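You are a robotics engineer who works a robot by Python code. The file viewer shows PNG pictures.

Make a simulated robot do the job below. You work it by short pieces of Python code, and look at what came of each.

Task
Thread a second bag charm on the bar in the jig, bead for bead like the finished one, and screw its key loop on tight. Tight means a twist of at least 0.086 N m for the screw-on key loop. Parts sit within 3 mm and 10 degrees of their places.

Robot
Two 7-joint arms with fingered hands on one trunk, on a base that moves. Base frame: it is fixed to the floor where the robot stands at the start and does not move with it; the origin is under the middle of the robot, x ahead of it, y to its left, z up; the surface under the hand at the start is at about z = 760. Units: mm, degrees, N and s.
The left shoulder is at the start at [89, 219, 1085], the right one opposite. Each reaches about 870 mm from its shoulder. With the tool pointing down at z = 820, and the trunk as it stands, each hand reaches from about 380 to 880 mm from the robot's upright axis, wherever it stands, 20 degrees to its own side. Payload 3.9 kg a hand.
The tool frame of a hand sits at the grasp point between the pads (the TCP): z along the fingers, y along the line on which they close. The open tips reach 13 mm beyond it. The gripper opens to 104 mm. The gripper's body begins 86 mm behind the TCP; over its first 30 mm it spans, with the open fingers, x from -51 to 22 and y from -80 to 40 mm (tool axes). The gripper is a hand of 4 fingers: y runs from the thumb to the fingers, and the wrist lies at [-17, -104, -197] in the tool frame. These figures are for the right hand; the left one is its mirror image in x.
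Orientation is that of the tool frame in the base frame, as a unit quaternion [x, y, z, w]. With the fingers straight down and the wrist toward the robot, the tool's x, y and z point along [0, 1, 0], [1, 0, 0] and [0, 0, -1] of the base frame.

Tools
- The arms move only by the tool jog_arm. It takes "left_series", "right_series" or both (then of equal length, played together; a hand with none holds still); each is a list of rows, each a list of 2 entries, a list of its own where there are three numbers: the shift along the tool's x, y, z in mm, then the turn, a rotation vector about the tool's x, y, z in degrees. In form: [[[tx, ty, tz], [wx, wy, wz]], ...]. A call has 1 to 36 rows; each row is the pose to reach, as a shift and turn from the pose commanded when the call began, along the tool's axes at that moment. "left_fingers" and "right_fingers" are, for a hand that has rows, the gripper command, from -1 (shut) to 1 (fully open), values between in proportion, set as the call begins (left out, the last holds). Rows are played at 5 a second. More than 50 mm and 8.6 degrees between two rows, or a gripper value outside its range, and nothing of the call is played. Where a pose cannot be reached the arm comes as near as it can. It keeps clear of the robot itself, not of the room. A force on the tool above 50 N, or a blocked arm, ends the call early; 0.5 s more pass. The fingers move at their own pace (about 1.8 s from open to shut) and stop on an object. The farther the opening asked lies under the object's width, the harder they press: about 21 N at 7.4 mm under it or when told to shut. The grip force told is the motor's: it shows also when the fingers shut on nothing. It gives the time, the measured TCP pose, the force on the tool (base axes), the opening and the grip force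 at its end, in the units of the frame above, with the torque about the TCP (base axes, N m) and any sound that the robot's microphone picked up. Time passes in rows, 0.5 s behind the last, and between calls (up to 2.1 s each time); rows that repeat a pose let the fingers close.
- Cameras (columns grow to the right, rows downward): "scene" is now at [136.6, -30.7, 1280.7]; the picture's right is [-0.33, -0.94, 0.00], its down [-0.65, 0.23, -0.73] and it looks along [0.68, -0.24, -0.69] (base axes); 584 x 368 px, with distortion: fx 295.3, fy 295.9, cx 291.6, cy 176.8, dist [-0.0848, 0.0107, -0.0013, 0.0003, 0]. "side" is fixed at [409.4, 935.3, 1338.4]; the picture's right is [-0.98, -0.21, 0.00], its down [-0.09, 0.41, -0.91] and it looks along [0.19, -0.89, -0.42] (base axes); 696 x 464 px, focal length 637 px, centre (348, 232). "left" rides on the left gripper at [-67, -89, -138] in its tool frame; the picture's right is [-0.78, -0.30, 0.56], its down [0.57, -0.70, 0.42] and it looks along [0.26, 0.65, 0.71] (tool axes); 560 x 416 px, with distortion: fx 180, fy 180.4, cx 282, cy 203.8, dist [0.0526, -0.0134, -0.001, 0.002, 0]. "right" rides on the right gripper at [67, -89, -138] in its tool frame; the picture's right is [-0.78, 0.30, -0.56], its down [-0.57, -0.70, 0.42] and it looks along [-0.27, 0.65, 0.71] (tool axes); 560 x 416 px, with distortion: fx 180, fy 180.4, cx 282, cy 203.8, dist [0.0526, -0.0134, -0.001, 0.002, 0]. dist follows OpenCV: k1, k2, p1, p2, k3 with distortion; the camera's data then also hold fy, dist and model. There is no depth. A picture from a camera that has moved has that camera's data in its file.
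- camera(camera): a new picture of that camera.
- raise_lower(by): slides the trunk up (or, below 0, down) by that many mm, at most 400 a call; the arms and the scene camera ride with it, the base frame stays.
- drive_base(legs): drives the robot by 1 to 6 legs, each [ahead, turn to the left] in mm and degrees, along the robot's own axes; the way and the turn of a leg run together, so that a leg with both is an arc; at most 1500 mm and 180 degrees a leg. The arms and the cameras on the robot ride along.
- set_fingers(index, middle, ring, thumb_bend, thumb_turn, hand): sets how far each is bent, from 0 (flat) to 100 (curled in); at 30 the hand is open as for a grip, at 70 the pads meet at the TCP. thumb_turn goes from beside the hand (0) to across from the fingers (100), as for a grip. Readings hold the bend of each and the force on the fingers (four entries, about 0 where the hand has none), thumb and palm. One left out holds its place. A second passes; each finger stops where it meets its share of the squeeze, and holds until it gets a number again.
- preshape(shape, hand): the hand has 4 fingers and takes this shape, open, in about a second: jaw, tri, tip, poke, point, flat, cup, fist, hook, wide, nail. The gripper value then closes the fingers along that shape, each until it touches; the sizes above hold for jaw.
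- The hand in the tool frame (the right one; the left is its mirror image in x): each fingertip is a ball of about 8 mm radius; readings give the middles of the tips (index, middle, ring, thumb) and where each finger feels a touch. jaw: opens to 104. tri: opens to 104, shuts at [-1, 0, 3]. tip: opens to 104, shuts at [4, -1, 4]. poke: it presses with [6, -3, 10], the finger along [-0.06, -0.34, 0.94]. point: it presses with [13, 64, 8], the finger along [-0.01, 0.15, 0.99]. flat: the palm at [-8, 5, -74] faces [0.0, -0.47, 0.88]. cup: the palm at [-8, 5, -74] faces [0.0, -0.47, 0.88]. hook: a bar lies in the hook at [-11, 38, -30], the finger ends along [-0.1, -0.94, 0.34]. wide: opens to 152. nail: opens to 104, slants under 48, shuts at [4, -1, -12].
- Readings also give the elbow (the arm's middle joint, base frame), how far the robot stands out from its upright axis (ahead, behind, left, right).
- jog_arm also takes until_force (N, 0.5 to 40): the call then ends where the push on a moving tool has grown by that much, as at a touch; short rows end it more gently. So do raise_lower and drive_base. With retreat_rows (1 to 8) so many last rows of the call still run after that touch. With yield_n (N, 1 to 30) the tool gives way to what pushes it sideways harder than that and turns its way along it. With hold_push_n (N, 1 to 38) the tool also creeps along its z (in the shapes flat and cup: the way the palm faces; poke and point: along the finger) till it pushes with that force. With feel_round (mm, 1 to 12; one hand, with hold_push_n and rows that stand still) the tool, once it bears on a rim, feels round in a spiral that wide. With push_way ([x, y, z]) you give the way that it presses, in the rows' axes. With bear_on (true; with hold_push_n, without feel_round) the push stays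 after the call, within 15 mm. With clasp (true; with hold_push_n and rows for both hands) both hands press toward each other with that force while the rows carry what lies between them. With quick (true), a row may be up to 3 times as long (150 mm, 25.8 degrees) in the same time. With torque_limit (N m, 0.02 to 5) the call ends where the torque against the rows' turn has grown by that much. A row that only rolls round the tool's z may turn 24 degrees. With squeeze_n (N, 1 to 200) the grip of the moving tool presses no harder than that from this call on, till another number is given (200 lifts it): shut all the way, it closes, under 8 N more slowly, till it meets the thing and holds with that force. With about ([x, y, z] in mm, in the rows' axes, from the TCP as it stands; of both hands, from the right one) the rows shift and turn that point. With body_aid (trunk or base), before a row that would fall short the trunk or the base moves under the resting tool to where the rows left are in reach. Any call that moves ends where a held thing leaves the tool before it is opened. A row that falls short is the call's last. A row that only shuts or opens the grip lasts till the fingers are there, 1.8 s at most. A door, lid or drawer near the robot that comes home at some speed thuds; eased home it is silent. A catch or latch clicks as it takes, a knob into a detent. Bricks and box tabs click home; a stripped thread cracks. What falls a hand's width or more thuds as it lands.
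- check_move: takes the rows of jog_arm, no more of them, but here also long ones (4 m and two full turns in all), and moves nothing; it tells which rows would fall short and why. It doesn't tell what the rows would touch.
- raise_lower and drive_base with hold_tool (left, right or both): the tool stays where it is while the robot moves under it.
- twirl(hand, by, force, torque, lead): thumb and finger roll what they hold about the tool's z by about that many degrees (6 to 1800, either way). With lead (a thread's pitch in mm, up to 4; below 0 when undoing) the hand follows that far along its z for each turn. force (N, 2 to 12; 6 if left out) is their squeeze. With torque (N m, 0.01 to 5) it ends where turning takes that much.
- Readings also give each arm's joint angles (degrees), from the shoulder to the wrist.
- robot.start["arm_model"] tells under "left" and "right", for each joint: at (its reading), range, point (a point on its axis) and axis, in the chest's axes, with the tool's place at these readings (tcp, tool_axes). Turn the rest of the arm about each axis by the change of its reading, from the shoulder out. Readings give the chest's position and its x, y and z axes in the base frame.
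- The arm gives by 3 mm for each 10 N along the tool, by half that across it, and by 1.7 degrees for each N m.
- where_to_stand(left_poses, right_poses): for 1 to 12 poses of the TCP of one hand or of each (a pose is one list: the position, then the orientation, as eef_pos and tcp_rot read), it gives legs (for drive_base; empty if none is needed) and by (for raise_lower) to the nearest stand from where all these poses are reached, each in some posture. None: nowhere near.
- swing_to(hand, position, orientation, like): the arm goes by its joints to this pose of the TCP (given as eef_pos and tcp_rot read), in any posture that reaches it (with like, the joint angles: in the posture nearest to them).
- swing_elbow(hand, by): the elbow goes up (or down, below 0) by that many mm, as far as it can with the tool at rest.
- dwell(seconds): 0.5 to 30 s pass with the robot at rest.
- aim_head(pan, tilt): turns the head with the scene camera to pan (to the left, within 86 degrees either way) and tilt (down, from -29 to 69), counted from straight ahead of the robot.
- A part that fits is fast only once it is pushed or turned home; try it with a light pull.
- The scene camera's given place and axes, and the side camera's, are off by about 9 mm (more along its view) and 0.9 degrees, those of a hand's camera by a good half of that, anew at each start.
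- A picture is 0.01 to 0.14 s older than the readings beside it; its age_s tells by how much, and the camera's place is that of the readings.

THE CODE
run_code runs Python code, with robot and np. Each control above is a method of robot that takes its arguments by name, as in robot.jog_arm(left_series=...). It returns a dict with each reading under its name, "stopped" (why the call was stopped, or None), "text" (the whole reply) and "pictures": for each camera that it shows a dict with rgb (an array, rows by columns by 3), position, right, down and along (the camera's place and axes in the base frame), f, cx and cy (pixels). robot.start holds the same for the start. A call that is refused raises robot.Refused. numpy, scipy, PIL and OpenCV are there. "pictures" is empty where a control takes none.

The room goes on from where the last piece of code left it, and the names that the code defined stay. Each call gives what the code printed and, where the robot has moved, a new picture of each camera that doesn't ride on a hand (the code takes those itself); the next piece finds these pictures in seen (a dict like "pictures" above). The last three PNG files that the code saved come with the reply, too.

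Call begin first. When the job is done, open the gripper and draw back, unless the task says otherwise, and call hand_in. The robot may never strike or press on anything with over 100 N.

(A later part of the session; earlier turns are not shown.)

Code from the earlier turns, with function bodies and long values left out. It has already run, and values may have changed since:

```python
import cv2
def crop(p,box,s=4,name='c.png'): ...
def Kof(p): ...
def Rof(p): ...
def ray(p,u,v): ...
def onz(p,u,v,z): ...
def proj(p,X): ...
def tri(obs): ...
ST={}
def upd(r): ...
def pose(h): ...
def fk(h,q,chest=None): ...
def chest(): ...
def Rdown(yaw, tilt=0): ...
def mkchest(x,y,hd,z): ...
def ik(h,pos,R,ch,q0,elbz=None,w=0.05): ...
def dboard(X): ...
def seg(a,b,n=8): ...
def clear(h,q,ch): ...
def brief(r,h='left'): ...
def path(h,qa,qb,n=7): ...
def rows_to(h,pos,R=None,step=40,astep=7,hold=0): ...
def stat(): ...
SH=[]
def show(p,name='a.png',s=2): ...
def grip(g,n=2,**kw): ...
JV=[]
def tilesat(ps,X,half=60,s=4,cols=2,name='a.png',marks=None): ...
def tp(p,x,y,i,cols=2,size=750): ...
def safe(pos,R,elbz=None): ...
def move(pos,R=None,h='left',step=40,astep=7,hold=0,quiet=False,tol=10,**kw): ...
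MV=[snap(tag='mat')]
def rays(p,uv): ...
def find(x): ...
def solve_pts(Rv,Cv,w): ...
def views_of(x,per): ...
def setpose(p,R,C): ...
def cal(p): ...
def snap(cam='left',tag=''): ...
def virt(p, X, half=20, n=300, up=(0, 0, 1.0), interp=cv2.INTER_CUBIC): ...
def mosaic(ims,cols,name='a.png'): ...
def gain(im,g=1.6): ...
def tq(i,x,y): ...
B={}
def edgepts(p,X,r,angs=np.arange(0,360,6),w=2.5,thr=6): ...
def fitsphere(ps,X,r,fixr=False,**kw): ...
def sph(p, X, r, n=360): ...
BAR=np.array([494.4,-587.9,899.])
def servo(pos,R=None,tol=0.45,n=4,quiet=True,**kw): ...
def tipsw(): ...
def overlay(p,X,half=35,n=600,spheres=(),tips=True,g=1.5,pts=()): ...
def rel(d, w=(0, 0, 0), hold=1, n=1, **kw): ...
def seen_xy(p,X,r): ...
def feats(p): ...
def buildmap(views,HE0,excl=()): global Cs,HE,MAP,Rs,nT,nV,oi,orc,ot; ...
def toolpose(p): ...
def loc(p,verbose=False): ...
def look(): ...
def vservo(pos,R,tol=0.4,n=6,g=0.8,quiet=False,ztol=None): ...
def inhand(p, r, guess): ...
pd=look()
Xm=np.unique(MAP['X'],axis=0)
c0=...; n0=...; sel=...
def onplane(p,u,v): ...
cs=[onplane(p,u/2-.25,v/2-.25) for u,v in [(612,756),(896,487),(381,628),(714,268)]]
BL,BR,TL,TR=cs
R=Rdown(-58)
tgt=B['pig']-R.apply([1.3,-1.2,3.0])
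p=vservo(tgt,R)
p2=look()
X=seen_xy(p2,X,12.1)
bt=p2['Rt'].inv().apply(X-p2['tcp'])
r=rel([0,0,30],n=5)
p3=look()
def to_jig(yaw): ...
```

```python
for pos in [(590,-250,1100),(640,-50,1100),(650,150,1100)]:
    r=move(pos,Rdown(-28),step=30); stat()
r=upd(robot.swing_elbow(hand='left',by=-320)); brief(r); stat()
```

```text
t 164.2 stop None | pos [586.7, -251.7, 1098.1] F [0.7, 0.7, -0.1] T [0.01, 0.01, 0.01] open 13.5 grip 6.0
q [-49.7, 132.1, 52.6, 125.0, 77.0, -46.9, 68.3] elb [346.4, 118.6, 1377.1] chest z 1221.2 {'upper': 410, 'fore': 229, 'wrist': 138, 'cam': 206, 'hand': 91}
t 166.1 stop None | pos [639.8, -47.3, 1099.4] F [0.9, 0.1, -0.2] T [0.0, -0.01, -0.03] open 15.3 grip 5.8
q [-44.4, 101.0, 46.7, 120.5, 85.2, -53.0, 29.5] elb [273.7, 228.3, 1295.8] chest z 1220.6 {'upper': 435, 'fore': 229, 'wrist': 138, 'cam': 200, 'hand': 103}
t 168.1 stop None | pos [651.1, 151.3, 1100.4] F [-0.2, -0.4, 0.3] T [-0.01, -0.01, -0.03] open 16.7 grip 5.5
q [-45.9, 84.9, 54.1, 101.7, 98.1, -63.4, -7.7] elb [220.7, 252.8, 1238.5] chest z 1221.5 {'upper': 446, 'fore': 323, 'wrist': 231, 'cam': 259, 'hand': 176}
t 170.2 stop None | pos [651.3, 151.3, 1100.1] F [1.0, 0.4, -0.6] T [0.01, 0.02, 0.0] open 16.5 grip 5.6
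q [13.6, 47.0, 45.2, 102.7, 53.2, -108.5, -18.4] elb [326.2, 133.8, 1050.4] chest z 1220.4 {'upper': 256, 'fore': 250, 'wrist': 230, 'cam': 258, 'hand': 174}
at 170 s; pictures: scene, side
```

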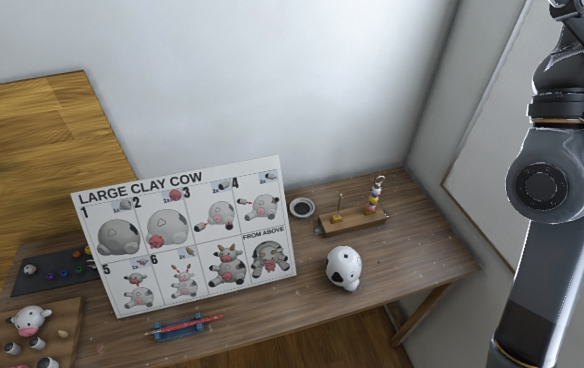

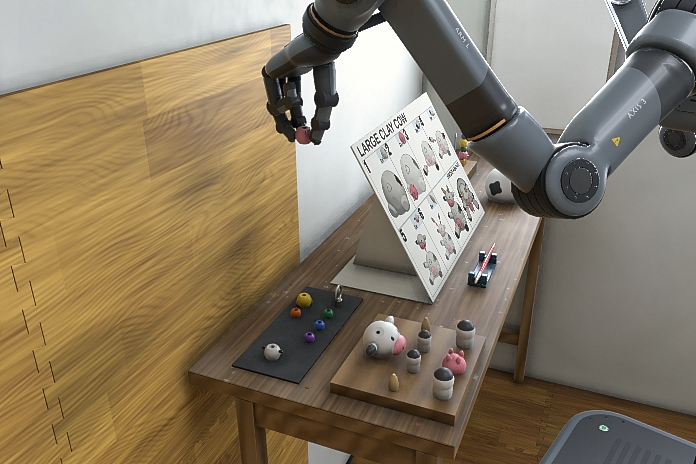

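```python
def leg(pos,yaw,hold=True,minclear=30):
    r=move(pos,Rdown(yaw) if yaw is not None else None,step=30,astep=5,quiet=True)
    c=clear('left',np.array(ST['left_joint angles']),chest()); print(r['left_eef_pos'],r['left_opening'],r['left_gripper_force'],r['left_elbow'],r['left_joint angles'][:3],int(min(c.values())))
    if min(c.values())<minclear or (hold and r['left_gripper_force']<1.5): raise RuntimeError('check')
    return r
def elbow_to(z,tol=25):
    d=z-ST['left_elbow'][2]
    if abs(d)>tol: r=upd(robot.swing_elbow(hand='left',by=float(d))); print(' elbow',r['left_elbow'],r['stopped'])
def cross(yaw,hold=True):
    leg((640,-50,1100),-28,hold)
    if ST['left_elbow'][2]>1130: elbow_to(1090)
    leg((590,-250,1100),-28,hold); leg((520,-480,1095),-30,hold); leg((494,-588,1070),yaw,hold)
    if ST['left_elbow'][2]<1170: elbow_to(1200)
    leg((494,-588,975),yaw,hold)
cross(-49); stat()
p=look(); print(p['nin'],inhand(p,12.1,bt),ST['left_fingertips'])
mosaic([overlay(p,p['tcp']+p['Rt'].apply(bt),25,spheres=[(p['tcp']+p['Rt'].apply(bt),12.1)],tips=False,g=1.25),overlay(p,BAR,60,pts=[BAR],tips=False,g=1.25)],2)
```

```text
[644.1, -51.0, 1102.0] 14.8 5.9 [336.8, 127.7, 1053.4] [14.5, 49.0, 18.5] 103
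[586.9, -253.5, 1100.2] 14.8 5.8 [395.0, 61.0, 1067.6] [33.2, 45.6, -15.1] 95
[522.5, -476.9, 1096.0] 15.5 5.7 [427.2, -110.1, 1105.9] [59.2, 22.0, -43.0] 90
[492.7, -588.0, 1071.8] 15.6 6.2 [412.4, -177.9, 1125.3] [67.0, 11.3, -48.5] 102
 elbow [438.7, -152.9, 1198.6] None
[496.1, -586.7, 974.2] 15.8 5.9 [433.6, -144.7, 1152.2] [71.4, 21.2, -70.6] 66
q [71.4, 21.2, -70.6, 86.7, 42.8, -68.1, 59.3] elb [433.6, -144.7, 1152.2] chest z 1220.9 {'upper': 149, 'fore': 124, 'wrist': 103, 'cam': 188, 'hand': 66}
96 [2.92 0.31 2.53] [[-7.3, 12.9, 4.3], [11.2, 14.8, 3.9], [29.3, -3.1, -63.9], [0.0, -17.4, 1.1]]
at 180 s; pictures: scene, side, a.png
```

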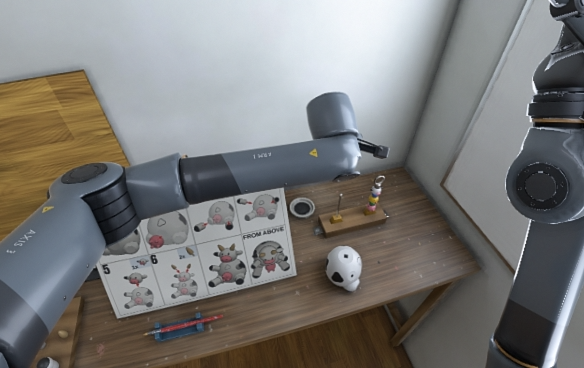

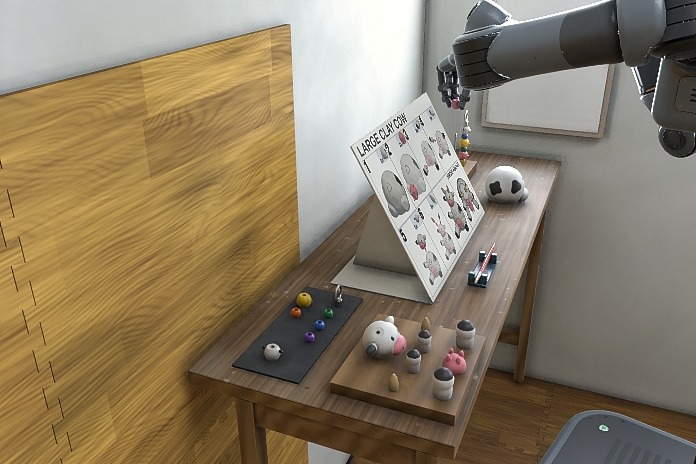

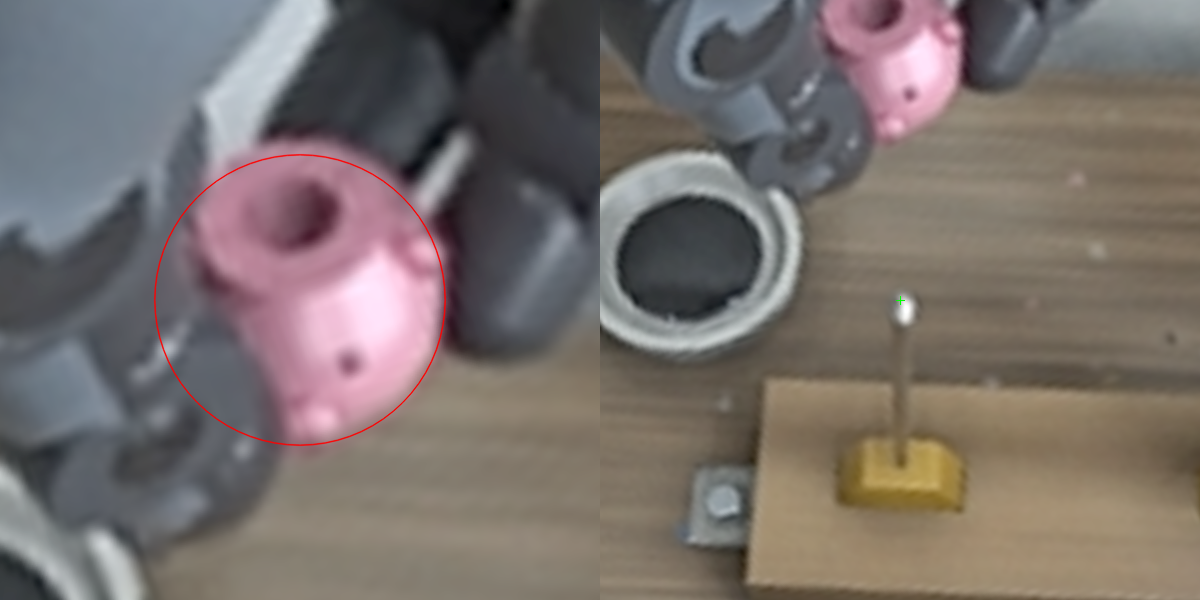

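```python
def barstrip(p,xy,z0=808,z1=904,w=8,s=10):
    a=np.r_[xy,850]-p['position']; rt=np.cross(a,[0,0,1.]); rt/=np.linalg.norm(rt)
    zz=np.arange(z1,z0,-1/s*2); xx=np.arange(-w,w,1/s)+.5/s
    Pw=np.r_[xy,0]+xx[None,:,None]*rt+zz[:,None,None]*np.array([0,0,1.])
    uv=proj(p,Pw.reshape(-1,3)).reshape(len(zz),len(xx),2).astype(np.float32)
    im=cv2.remap(p['rgb'],uv[...,0],uv[...,1],cv2.INTER_CUBIC); im=gain(im,1.35).copy()
    for x in (-2,2): im[::6,int((x+w)*s)]=(255,0,0)
    cv2.putText(im,'%d'%(np.degrees(np.arctan2(rt[1],rt[0]))),(2,14),0,.5,(0,255,0),1)
    return im
bt=inhand(p,12.1,bt+[0,0,-0.6]); print(bt)
R=Rdown(-49); pj=p
p=vservo(np.array([494.6,-588.4,925])-R.apply(bt),R,tol=0.8); stat()
mosaic([barstrip(q,[494.6,-588.4]) for q in JV+[pj,p]],8)
mosaic([overlay(p,p['tcp']+p['Rt'].apply(bt)-[0,0,10],35,spheres=[(p['tcp']+p['Rt'].apply(bt),12.1)],tips=False,g=1.25,pts=[[494.6,-588.4,899]])],1,'b.png')
```

```text
[ 2.62 -0.1   1.93]
vservo 2 nin 94 err [-0.08  0.19  0.03] [-0.04  0.17  0.28] F [0.0, 0.4, 0.4] ff [2.7, 2.7, 0.1, 0.0, 5.3, 0.0]
q [67.8, 18.8, -73.7, 83.3, 37.8, -64.0, 60.8] elb [422.3, -147.8, 1130.3] chest z 1220.8 {'upper': 144, 'fore': 98, 'wrist': 92, 'cam': 175, 'hand': 64}
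at 182 s; pictures: scene, side, a.png, b.png
```

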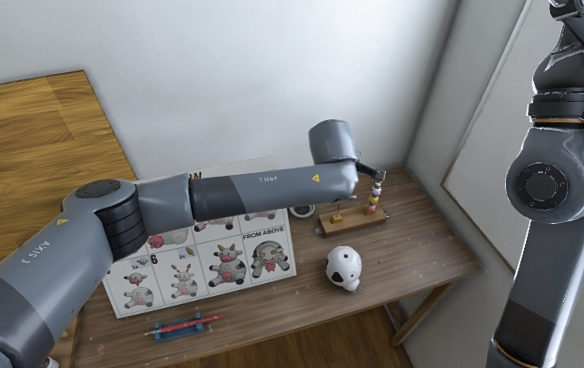

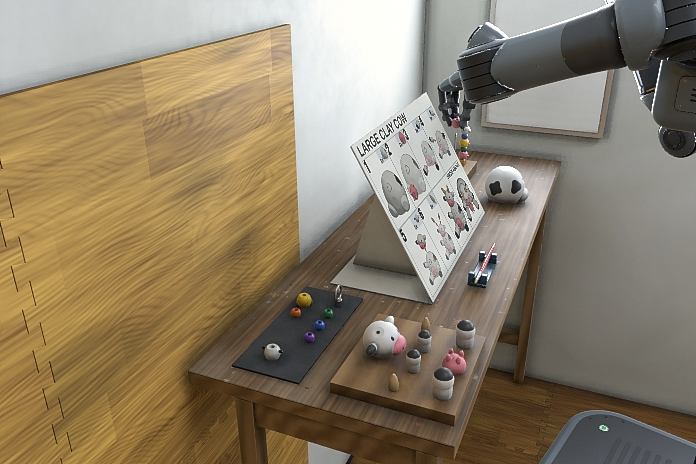

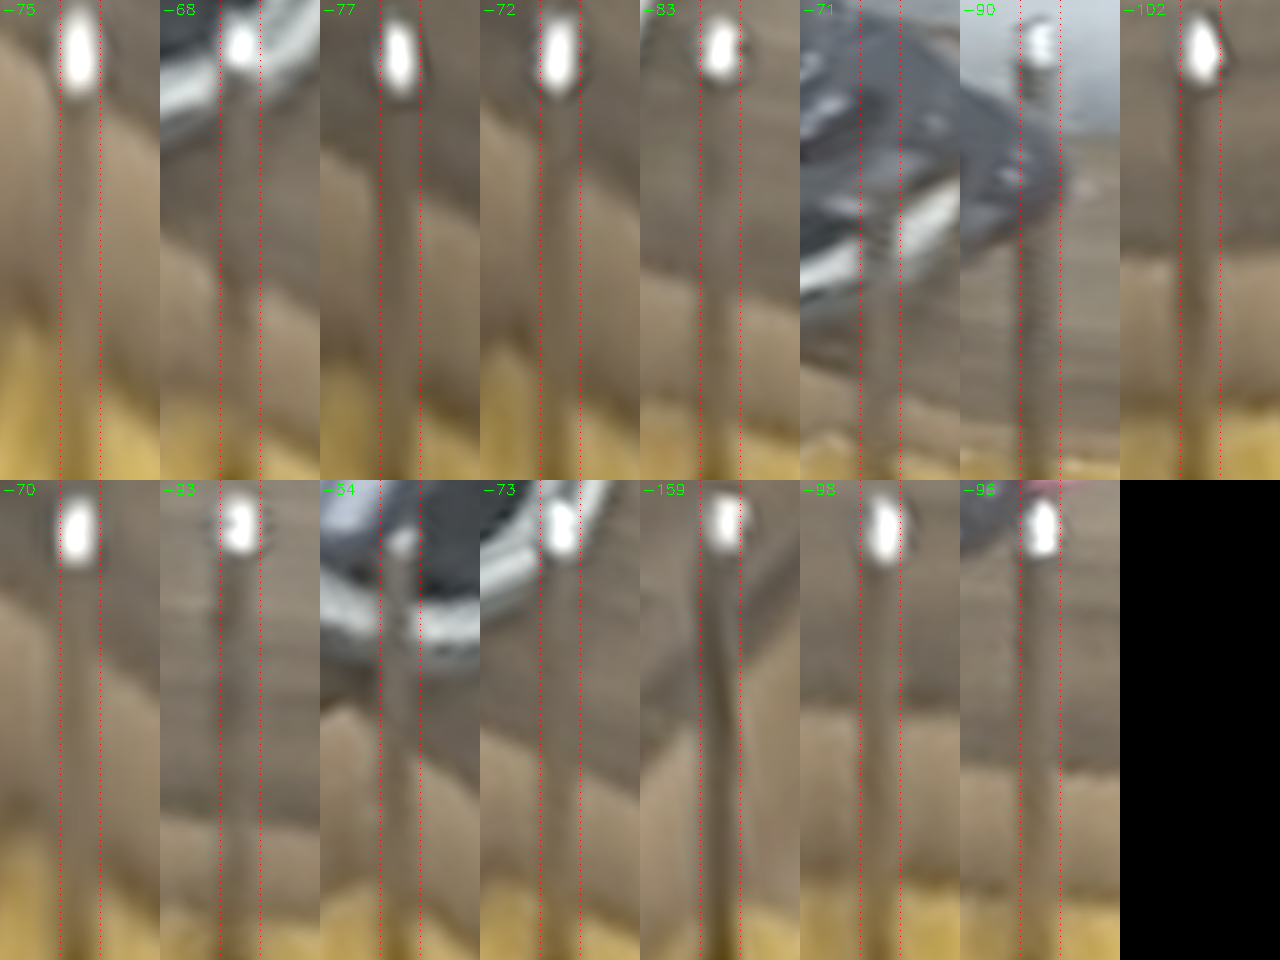

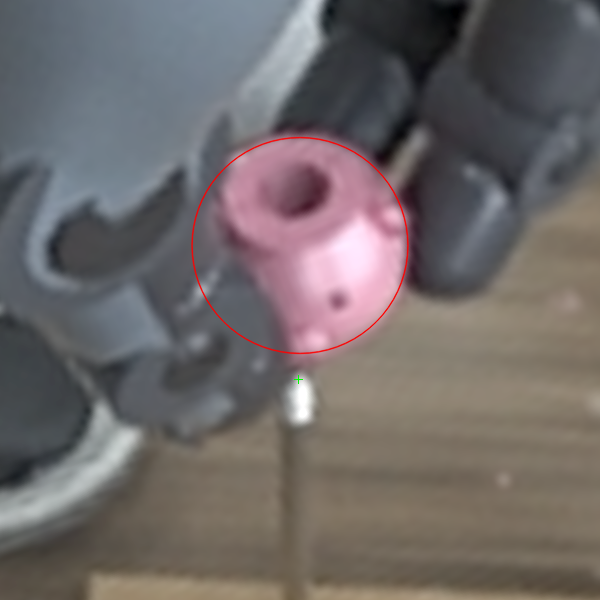

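```python
BAR=np.array([494.55,-588.25,899.])
bt=inhand(p,12.1,bt); print(bt)
p=vservo(np.r_[BAR[:2]+[0,0.2],913]-R.apply(bt),R,tol=0.35,ztol=1.0)
def beadw(p,bt): return p['tcp']+p['Rt'].apply(bt)
def down(dz,step=1.5,f=2.5):
    r=rel([0,0,-dz],n=int(np.ceil(dz/step)),hold=0,until_force=f); st=r['stopped']
    r=upd(robot.dwell(seconds=0.6)); p=look()
    print('stop' if st else 'free','bead',beadw(p,bt),'F',r['left_mean force'],'ff',r['left_finger forces'],p['nin'])
    return p,st
p5,st=down(12)
if not st: p6,st=down(14)
else: p6=p5
mosaic([overlay(q,beadw(q,bt),30,spheres=[(beadw(q,bt),12.1)],tips=False,g=1.25,pts=[BAR]) for q in (p,p5,p6)],3)
```

```text
[ 2.73 -0.04  1.93]
vservo 1 nin 83 err [-0.2  -0.35  0.5 ] [-0.04  0.15  0.31] F [-0.1, 0.7, -0.5] ff [2.7, 2.7, 0.0, 0.1, 5.3, 0.0]
free bead [ 495.97 -587.59  900.49] F [-0.05, 0.17, 0.16] ff [2.7, 2.7, 0.1, 0.1, 5.3, 0.0] 75
free bead [ 495.59 -588.42  887.13] F [0.08, 0.28, -0.09] ff [2.6, 2.6, 0.1, 0.1, 5.4, 0.0] 62
at 188 s; pictures: scene, side, a.png
```

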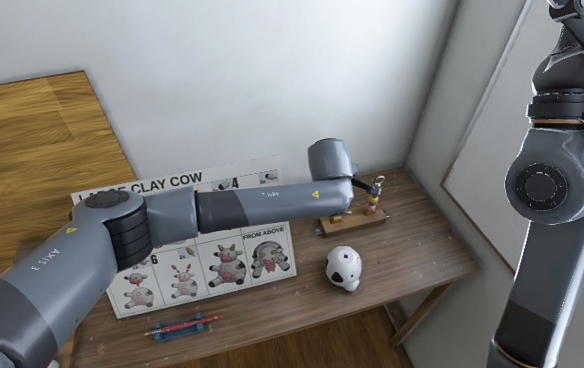

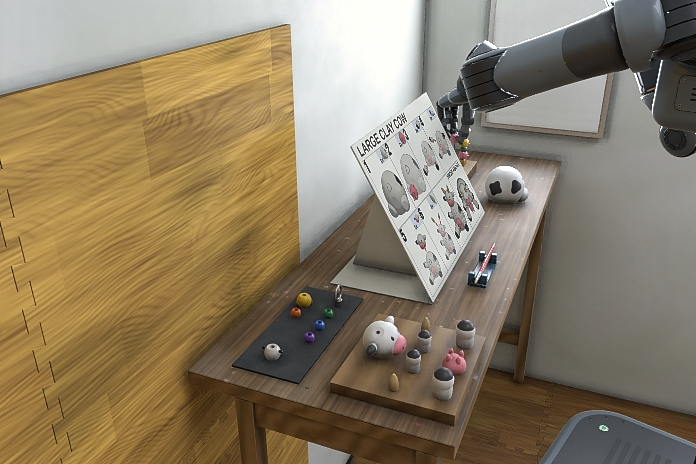

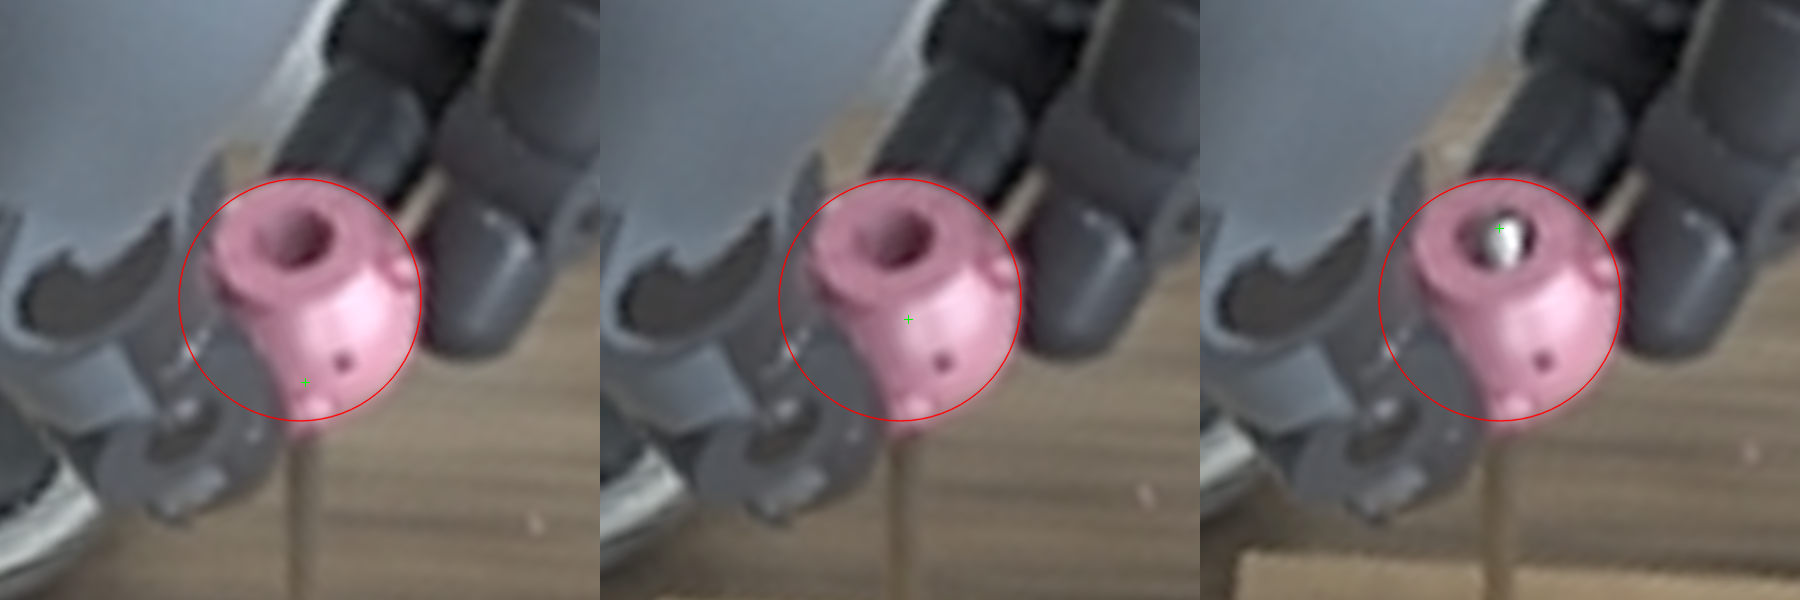

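```python
def slide(z_to,bt,p,stepmm=15,f=3):
    ims=[]
    while beadw(p,bt)[2]>z_to+1.0:
        b=beadw(p,bt); dz=min(stepmm,b[2]-z_to); e=(BAR[:2]-b[:2])*0.6
        r=rel([e[0],e[1],-dz],n=int(np.ceil(dz/2.5)),hold=0,until_force=f); st=r['stopped']
        r=upd(robot.dwell(seconds=0.6)); p=look(); c=clear('left',np.array(ST['left_joint angles']),chest())
        print('stop' if st else 'free','bead',beadw(p,bt),'F',r['left_mean force'],'ff',r['left_finger forces'],p['nin'],'clr',int(min(c.values())),ST['left_elbow'][2])
        ims.append(p)
        if st or min(c.values())<25: break
    return p,ims
p,ps=slide(832,bt,p6)
mosaic([overlay(q,beadw(q,bt)+[0,0,25],60,440,spheres=[(beadw(q,bt),12.1)],tips=False,g=1.25,pts=[BAR]) for q in ps],4)
```

```text
free bead [ 494.57 -586.17  872.2 ] F [-0.05, -0.1, -0.15] ff [2.8, 2.7, 0.0, 0.0, 5.4, 0.0] 58 clr 62 1109.8
free bead [ 494.37 -588.85  857.38] F [0.34, 0.41, -0.21] ff [2.7, 2.6, 0.1, 0.0, 5.5, 0.0] 54 clr 65 1100.9
free bead [ 495.03 -588.55  841.62] F [-0.18, 0.5, -0.48] ff [2.6, 2.7, 0.0, 0.0, 5.5, 0.0] 44 clr 61 1100.7
free bead [ 494.13 -588.57  833.81] F [0.14, 0.6, 0.08] ff [3.0, 2.4, 0.0, 0.1, 5.2, 0.0] 54 clr 58 1097.2
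free bead [ 494.65 -587.84  831.39] F [-0.46, 0.17, -0.4] ff [3.1, 2.4, 0.0, 0.0, 5.2, 0.0] 42 clr 57 1094.8
at 198 s; pictures: scene, side, a.png
```

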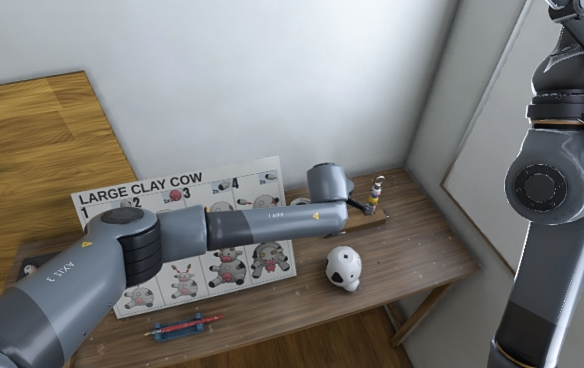

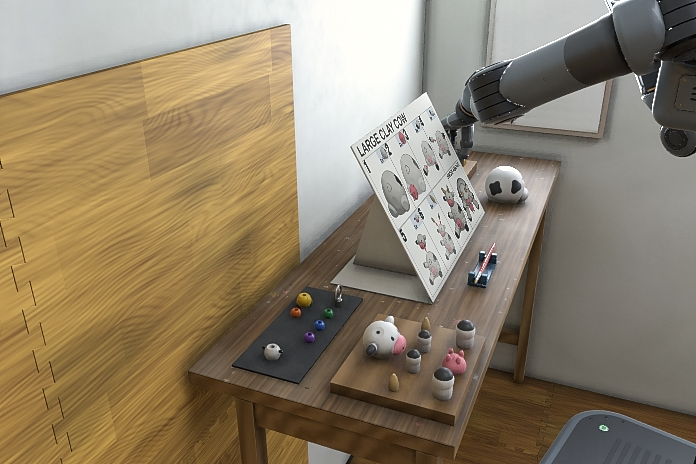

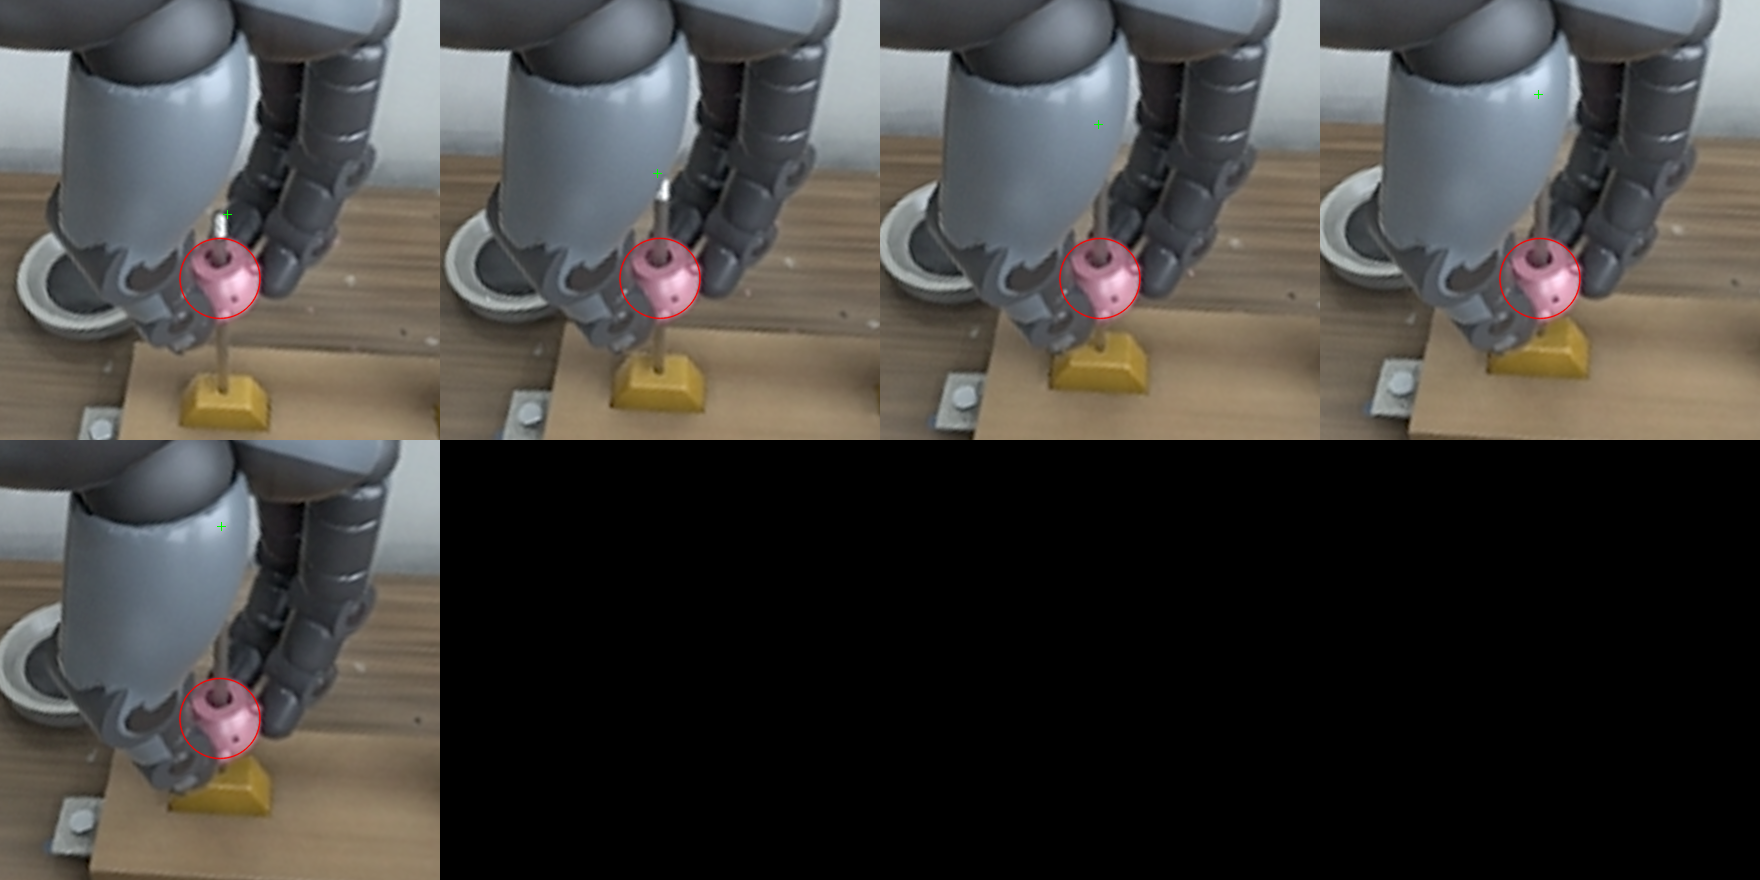

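```python
p,ps=slide(816,bt,p,stepmm=8,f=1.5)
print(ST['left_touch'])
mosaic([overlay(q,beadw(q,bt)+[0,0,25],60,440,spheres=[(beadw(q,bt),12.1)],tips=False,g=1.25,pts=[BAR]) for q in ps],4)
```

```text
free bead [ 495.1  -588.19  821.63] F [0.03, -0.24, -0.13] ff [2.8, 2.5, 0.0, 0.1, 5.1, 0.0] 51 clr 52 1089.8
free bead [ 493.22 -588.66  816.92] F [0.4, 0.9, 0.24] ff [2.7, 3.1, 0.0, 0.0, 6.1, 0.0] 39 clr 51 1086.8
[[-4.6, 8.0, 2.7], [10.3, 8.8, 2.5], None, [0.2, -11.0, 3.7]]
at 201 s; pictures: scene, side, a.png
```

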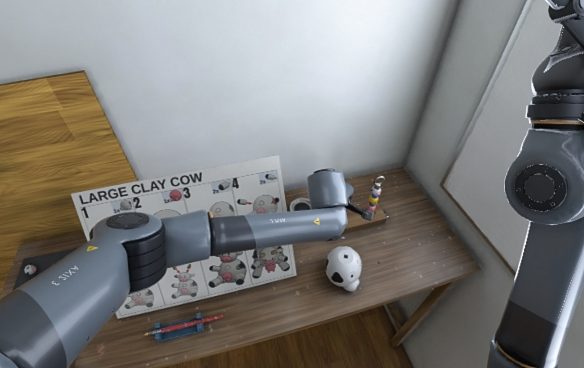

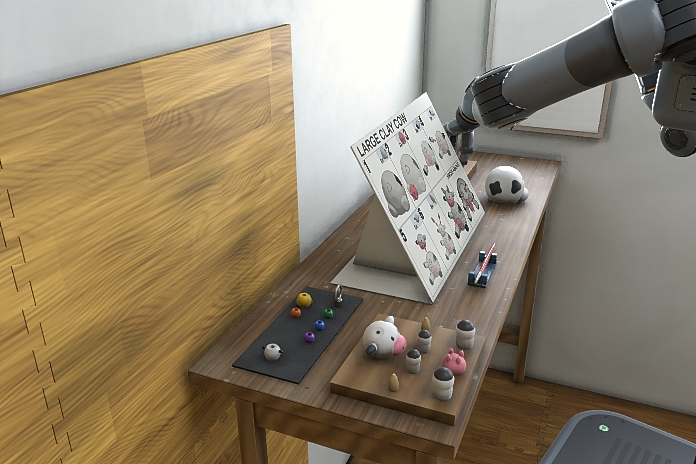

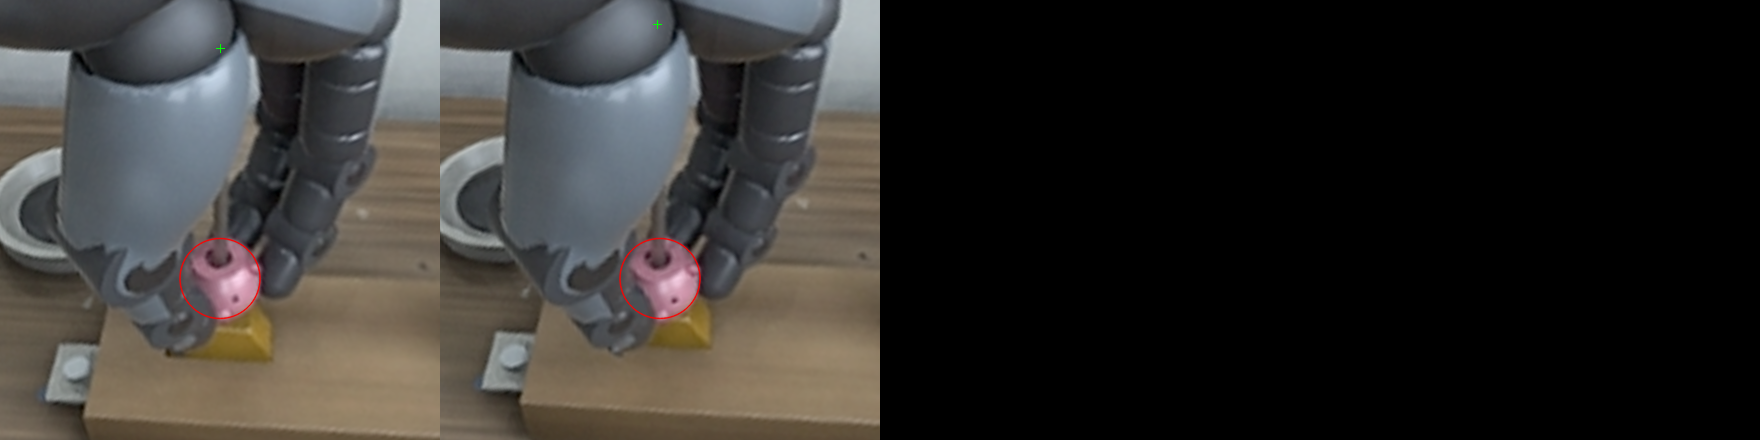

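```python
r=rel([0.8,0.4,0]); 
r=grip(-0.3,4); brief(r); pa=look()
r=rel([0,0,60],n=10,until_force=4); brief(r); pb=look()
r=rel([0,0,55],n=8,until_force=4); brief(r); pc=look()
x,m=fitsphere([pa,pb,pc],np.r_[BAR[:2],816],12.1,fixr=True); print(x,m)
mosaic([overlay(q,np.r_[BAR[:2],850],60,600,spheres=[(x[:3],12.1)],tips=False,g=1.25,pts=[BAR]) for q in (pa,pb,pc)],3)
mosaic([gain(sph(q,x[:3],12.1,720),1.3) for q in (pa,pb,pc)]+[gain(sph(q,np.array([477.2,-686.3,815.9]),12.1,720),1.3) for q in (pa,pb,JV[6])],2,'b.png')
```

```text
t 204.3 stop None | pos [492.4, -588.4, 818.1] F [1.0, 0.2, -0.7] T [-0.01, 0.02, 0.01] open 35.6 grip 0.0
t 207.1 stop None | pos [492.0, -588.3, 877.3] F [0.2, 0.2, -0.8] T [0.0, 0.01, 0.05] open 35.6 grip 0.1
t 209.7 stop None | pos [493.6, -589.3, 934.0] F [1.4, 0.1, 0.1] T [0.0, 0.02, 0.02] open 35.6 grip 0.1
[ 494.61 -587.83  816.85   12.1 ] 0.2668801757685646
at 210 s; pictures: scene, side, a.png, b.png
```

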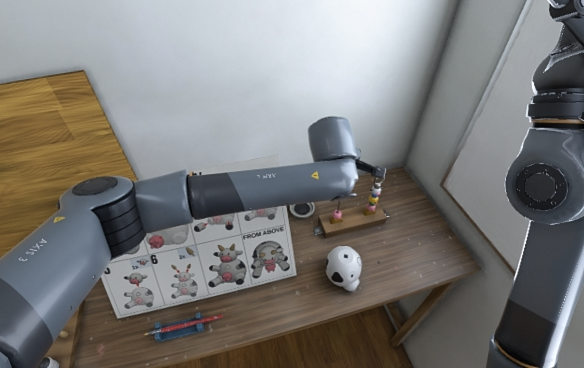

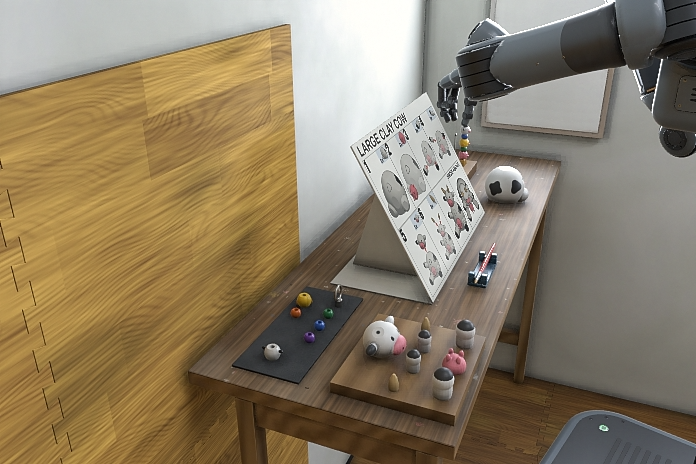

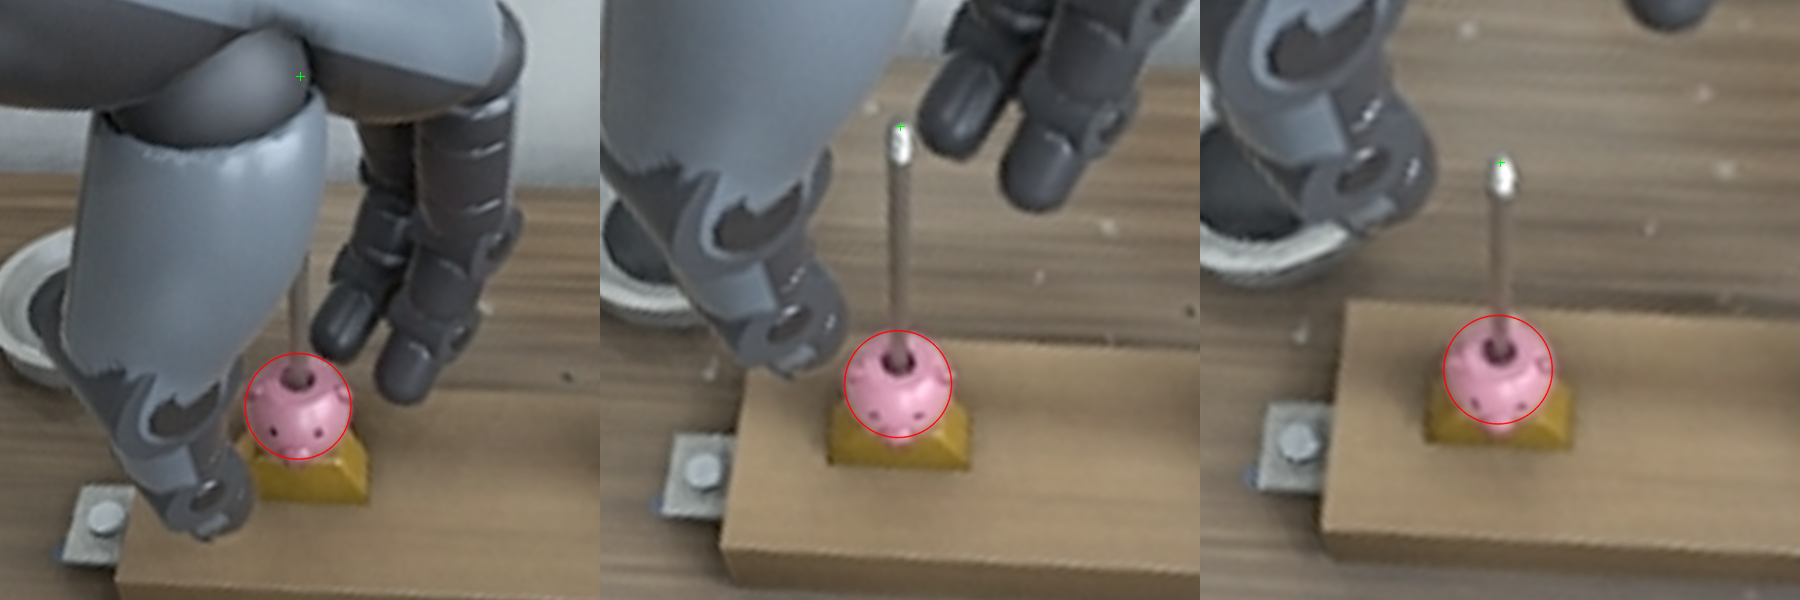

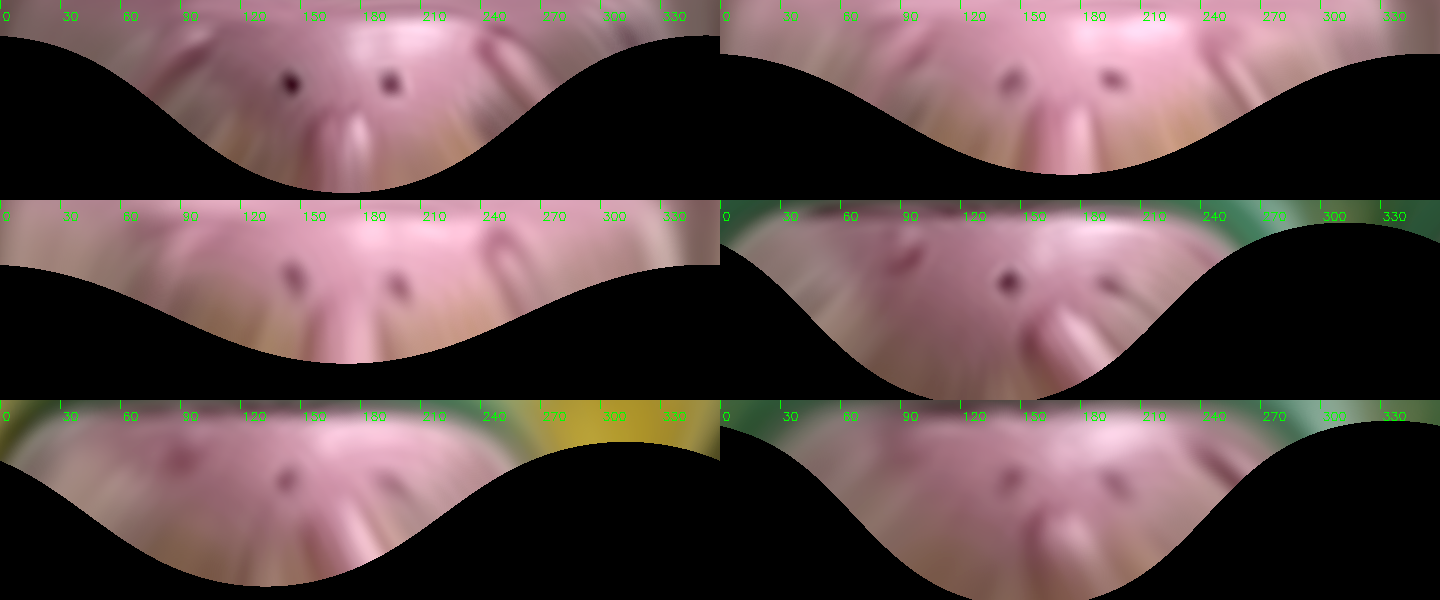

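```python
DYN=[B[k] for k in ('cow','chick','green','blue','loop')]+[np.array([709,139,775.])]+[np.r_[BAR[:2],z] for z in (830,860,890,920)]
def back(hold=False):
    leg((494,-588,1070),-35,hold); leg((520,-480,1095),-30,hold); leg((590,-250,1100),-28,hold)
    if ST['left_elbow'][2]>1130: elbow_to(1090)
    leg((640,-50,1100),-28,hold); leg((650,150,1100),-28,hold)
    leg((660,150,930),-35,hold)
for yaw in (-55,-45,-35,-25):
    q,e=ik('left',np.array([648,66,777.]),Rdown(yaw),chest(),np.array([5,65,-8,65,94,-49,-48.]),elbz=1100); print(yaw,round(e,1),{k:int(v) for k,v in clear('left',q,chest()).items()})
back(); stat()
```

```text
-55 0.0 {'upper': 352, 'fore': 141, 'wrist': 93, 'cam': 100, 'hand': 93}
-45 0.0 {'upper': 365, 'fore': 131, 'wrist': 88, 'cam': 82, 'hand': 104}
-35 0.0 {'upper': 374, 'fore': 120, 'wrist': 83, 'cam': 63, 'hand': 114}
-25 0.0 {'upper': 379, 'fore': 107, 'wrist': 78, 'cam': 45, 'hand': 101}
[494.5, -589.6, 1069.2] 35.6 0.1 [432.1, -170.3, 1189.7] [79.0, 18.6, -64.0] 118
[516.9, -478.1, 1095.6] 35.6 0.0 [459.8, -75.3, 1188.3] [71.8, 37.1, -57.9] 89
[592.9, -250.4, 1101.2] 35.6 0.0 [400.4, 134.0, 1207.7] [46.1, 76.7, -35.0] 97
 elbow [399.8, 73.8, 1086.1] None
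[637.6, -49.3, 1100.1] 35.6 0.0 [321.4, 160.9, 1078.2] [9.3, 56.8, 18.3] 102
[650.8, 152.4, 1101.6] 35.6 0.2 [284.8, 192.6, 1083.0] [-0.6, 58.1, 43.0] 178
[659.2, 149.8, 927.2] 35.6 0.0 [246.7, 165.2, 1027.0] [-6.0, 45.6, 33.5] 152
q [-6.0, 45.6, 33.5, 96.3, 63.1, -80.0, -29.1] elb [246.7, 165.2, 1027.0] chest z 1221.7 {'upper': 319, 'fore': 228, 'wrist': 162, 'cam': 175, 'hand': 152}
at 222 s; pictures: scene, side
```

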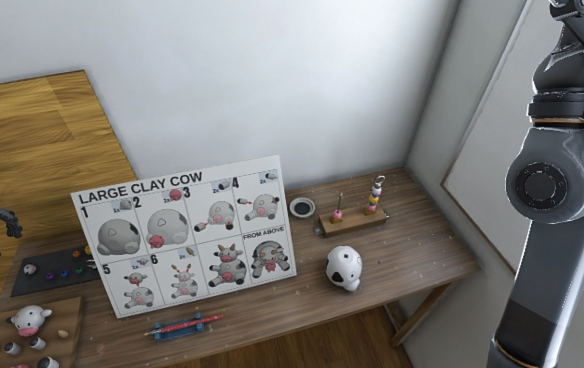

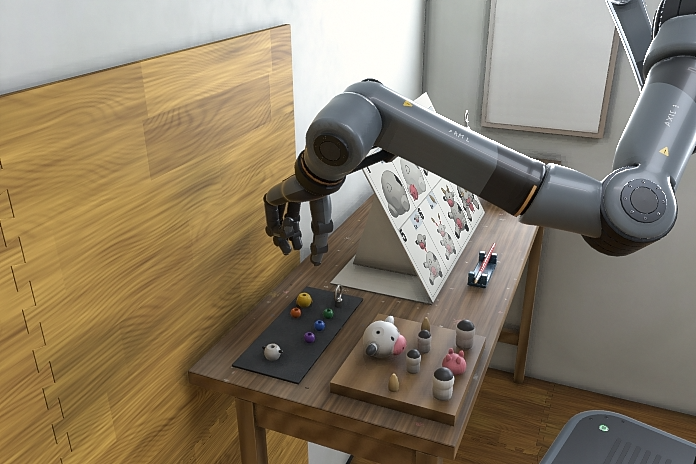

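```python
elbow_to(1090)
r=grip(-0.42,3); print(r['left_opening'],r['left_fingertips'])
R=Rdown(-32)
leg(B['green']+[0,0,75],-32,False,40)
pg=look()
def loopmodel(c,az,zc=31.,Rr=14.8,rb=6.5,hb=12.):
    t=np.radians(np.arange(0,360,10)); d=np.array([np.cos(np.radians(az)),np.sin(np.radians(az)),0]); c=np.array(c,float)
    ring=c+[0,0,zc]+Rr*(np.cos(t)[:,None]*d+np.sin(t)[:,None]*np.array([0,0,1.]))
    circ=np.c_[np.cos(t),np.sin(t),0*t]*rb
    return ring,c+circ,c+circ+[0,0,hb]
def drawl(p,X,curves,half=30,n=440,g=1.5):
    vp=virt(p,X,half,n); im=gain(vp['rgb'],g).copy()
    for cv_ in curves:
        for u,v in proj(vp,cv_): cv2.circle(im,(int(round(u)),int(round(v))),1,(255,0,0),-1)
    return im
LV=[MV[i] for i in (1,2,3,5,6,7)]+[pg,pd]
Lc=np.array([638.0,28.4,765.1])
mosaic([drawl(q,Lc+[0,0,22],loopmodel(Lc,-88)) for q in LV],4)
mosaic([drawl(q,[477.1,-686.3,915],loopmodel([477.1,-686.3,892.7],-100),g=1.25) for q in [JV[i] for i in (4,5,6,7,9,11,12)]+[pb]],4,'b.png')
```

```text
elbow [231.2, 220.8, 1095.2] None
30.6 [[-8.8, 23.4, 3.9], [10.9, 23.0, 4.3], [29.6, -6.7, -54.2], [0.4, -23.8, 2.9]]
[649.1, 64.6, 846.7] 30.7 0.0 [227.2, 196.4, 1056.5] [-15.0, 53.5, 10.9] 73
at 225 s; pictures: scene, side, a.png, b.png
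```

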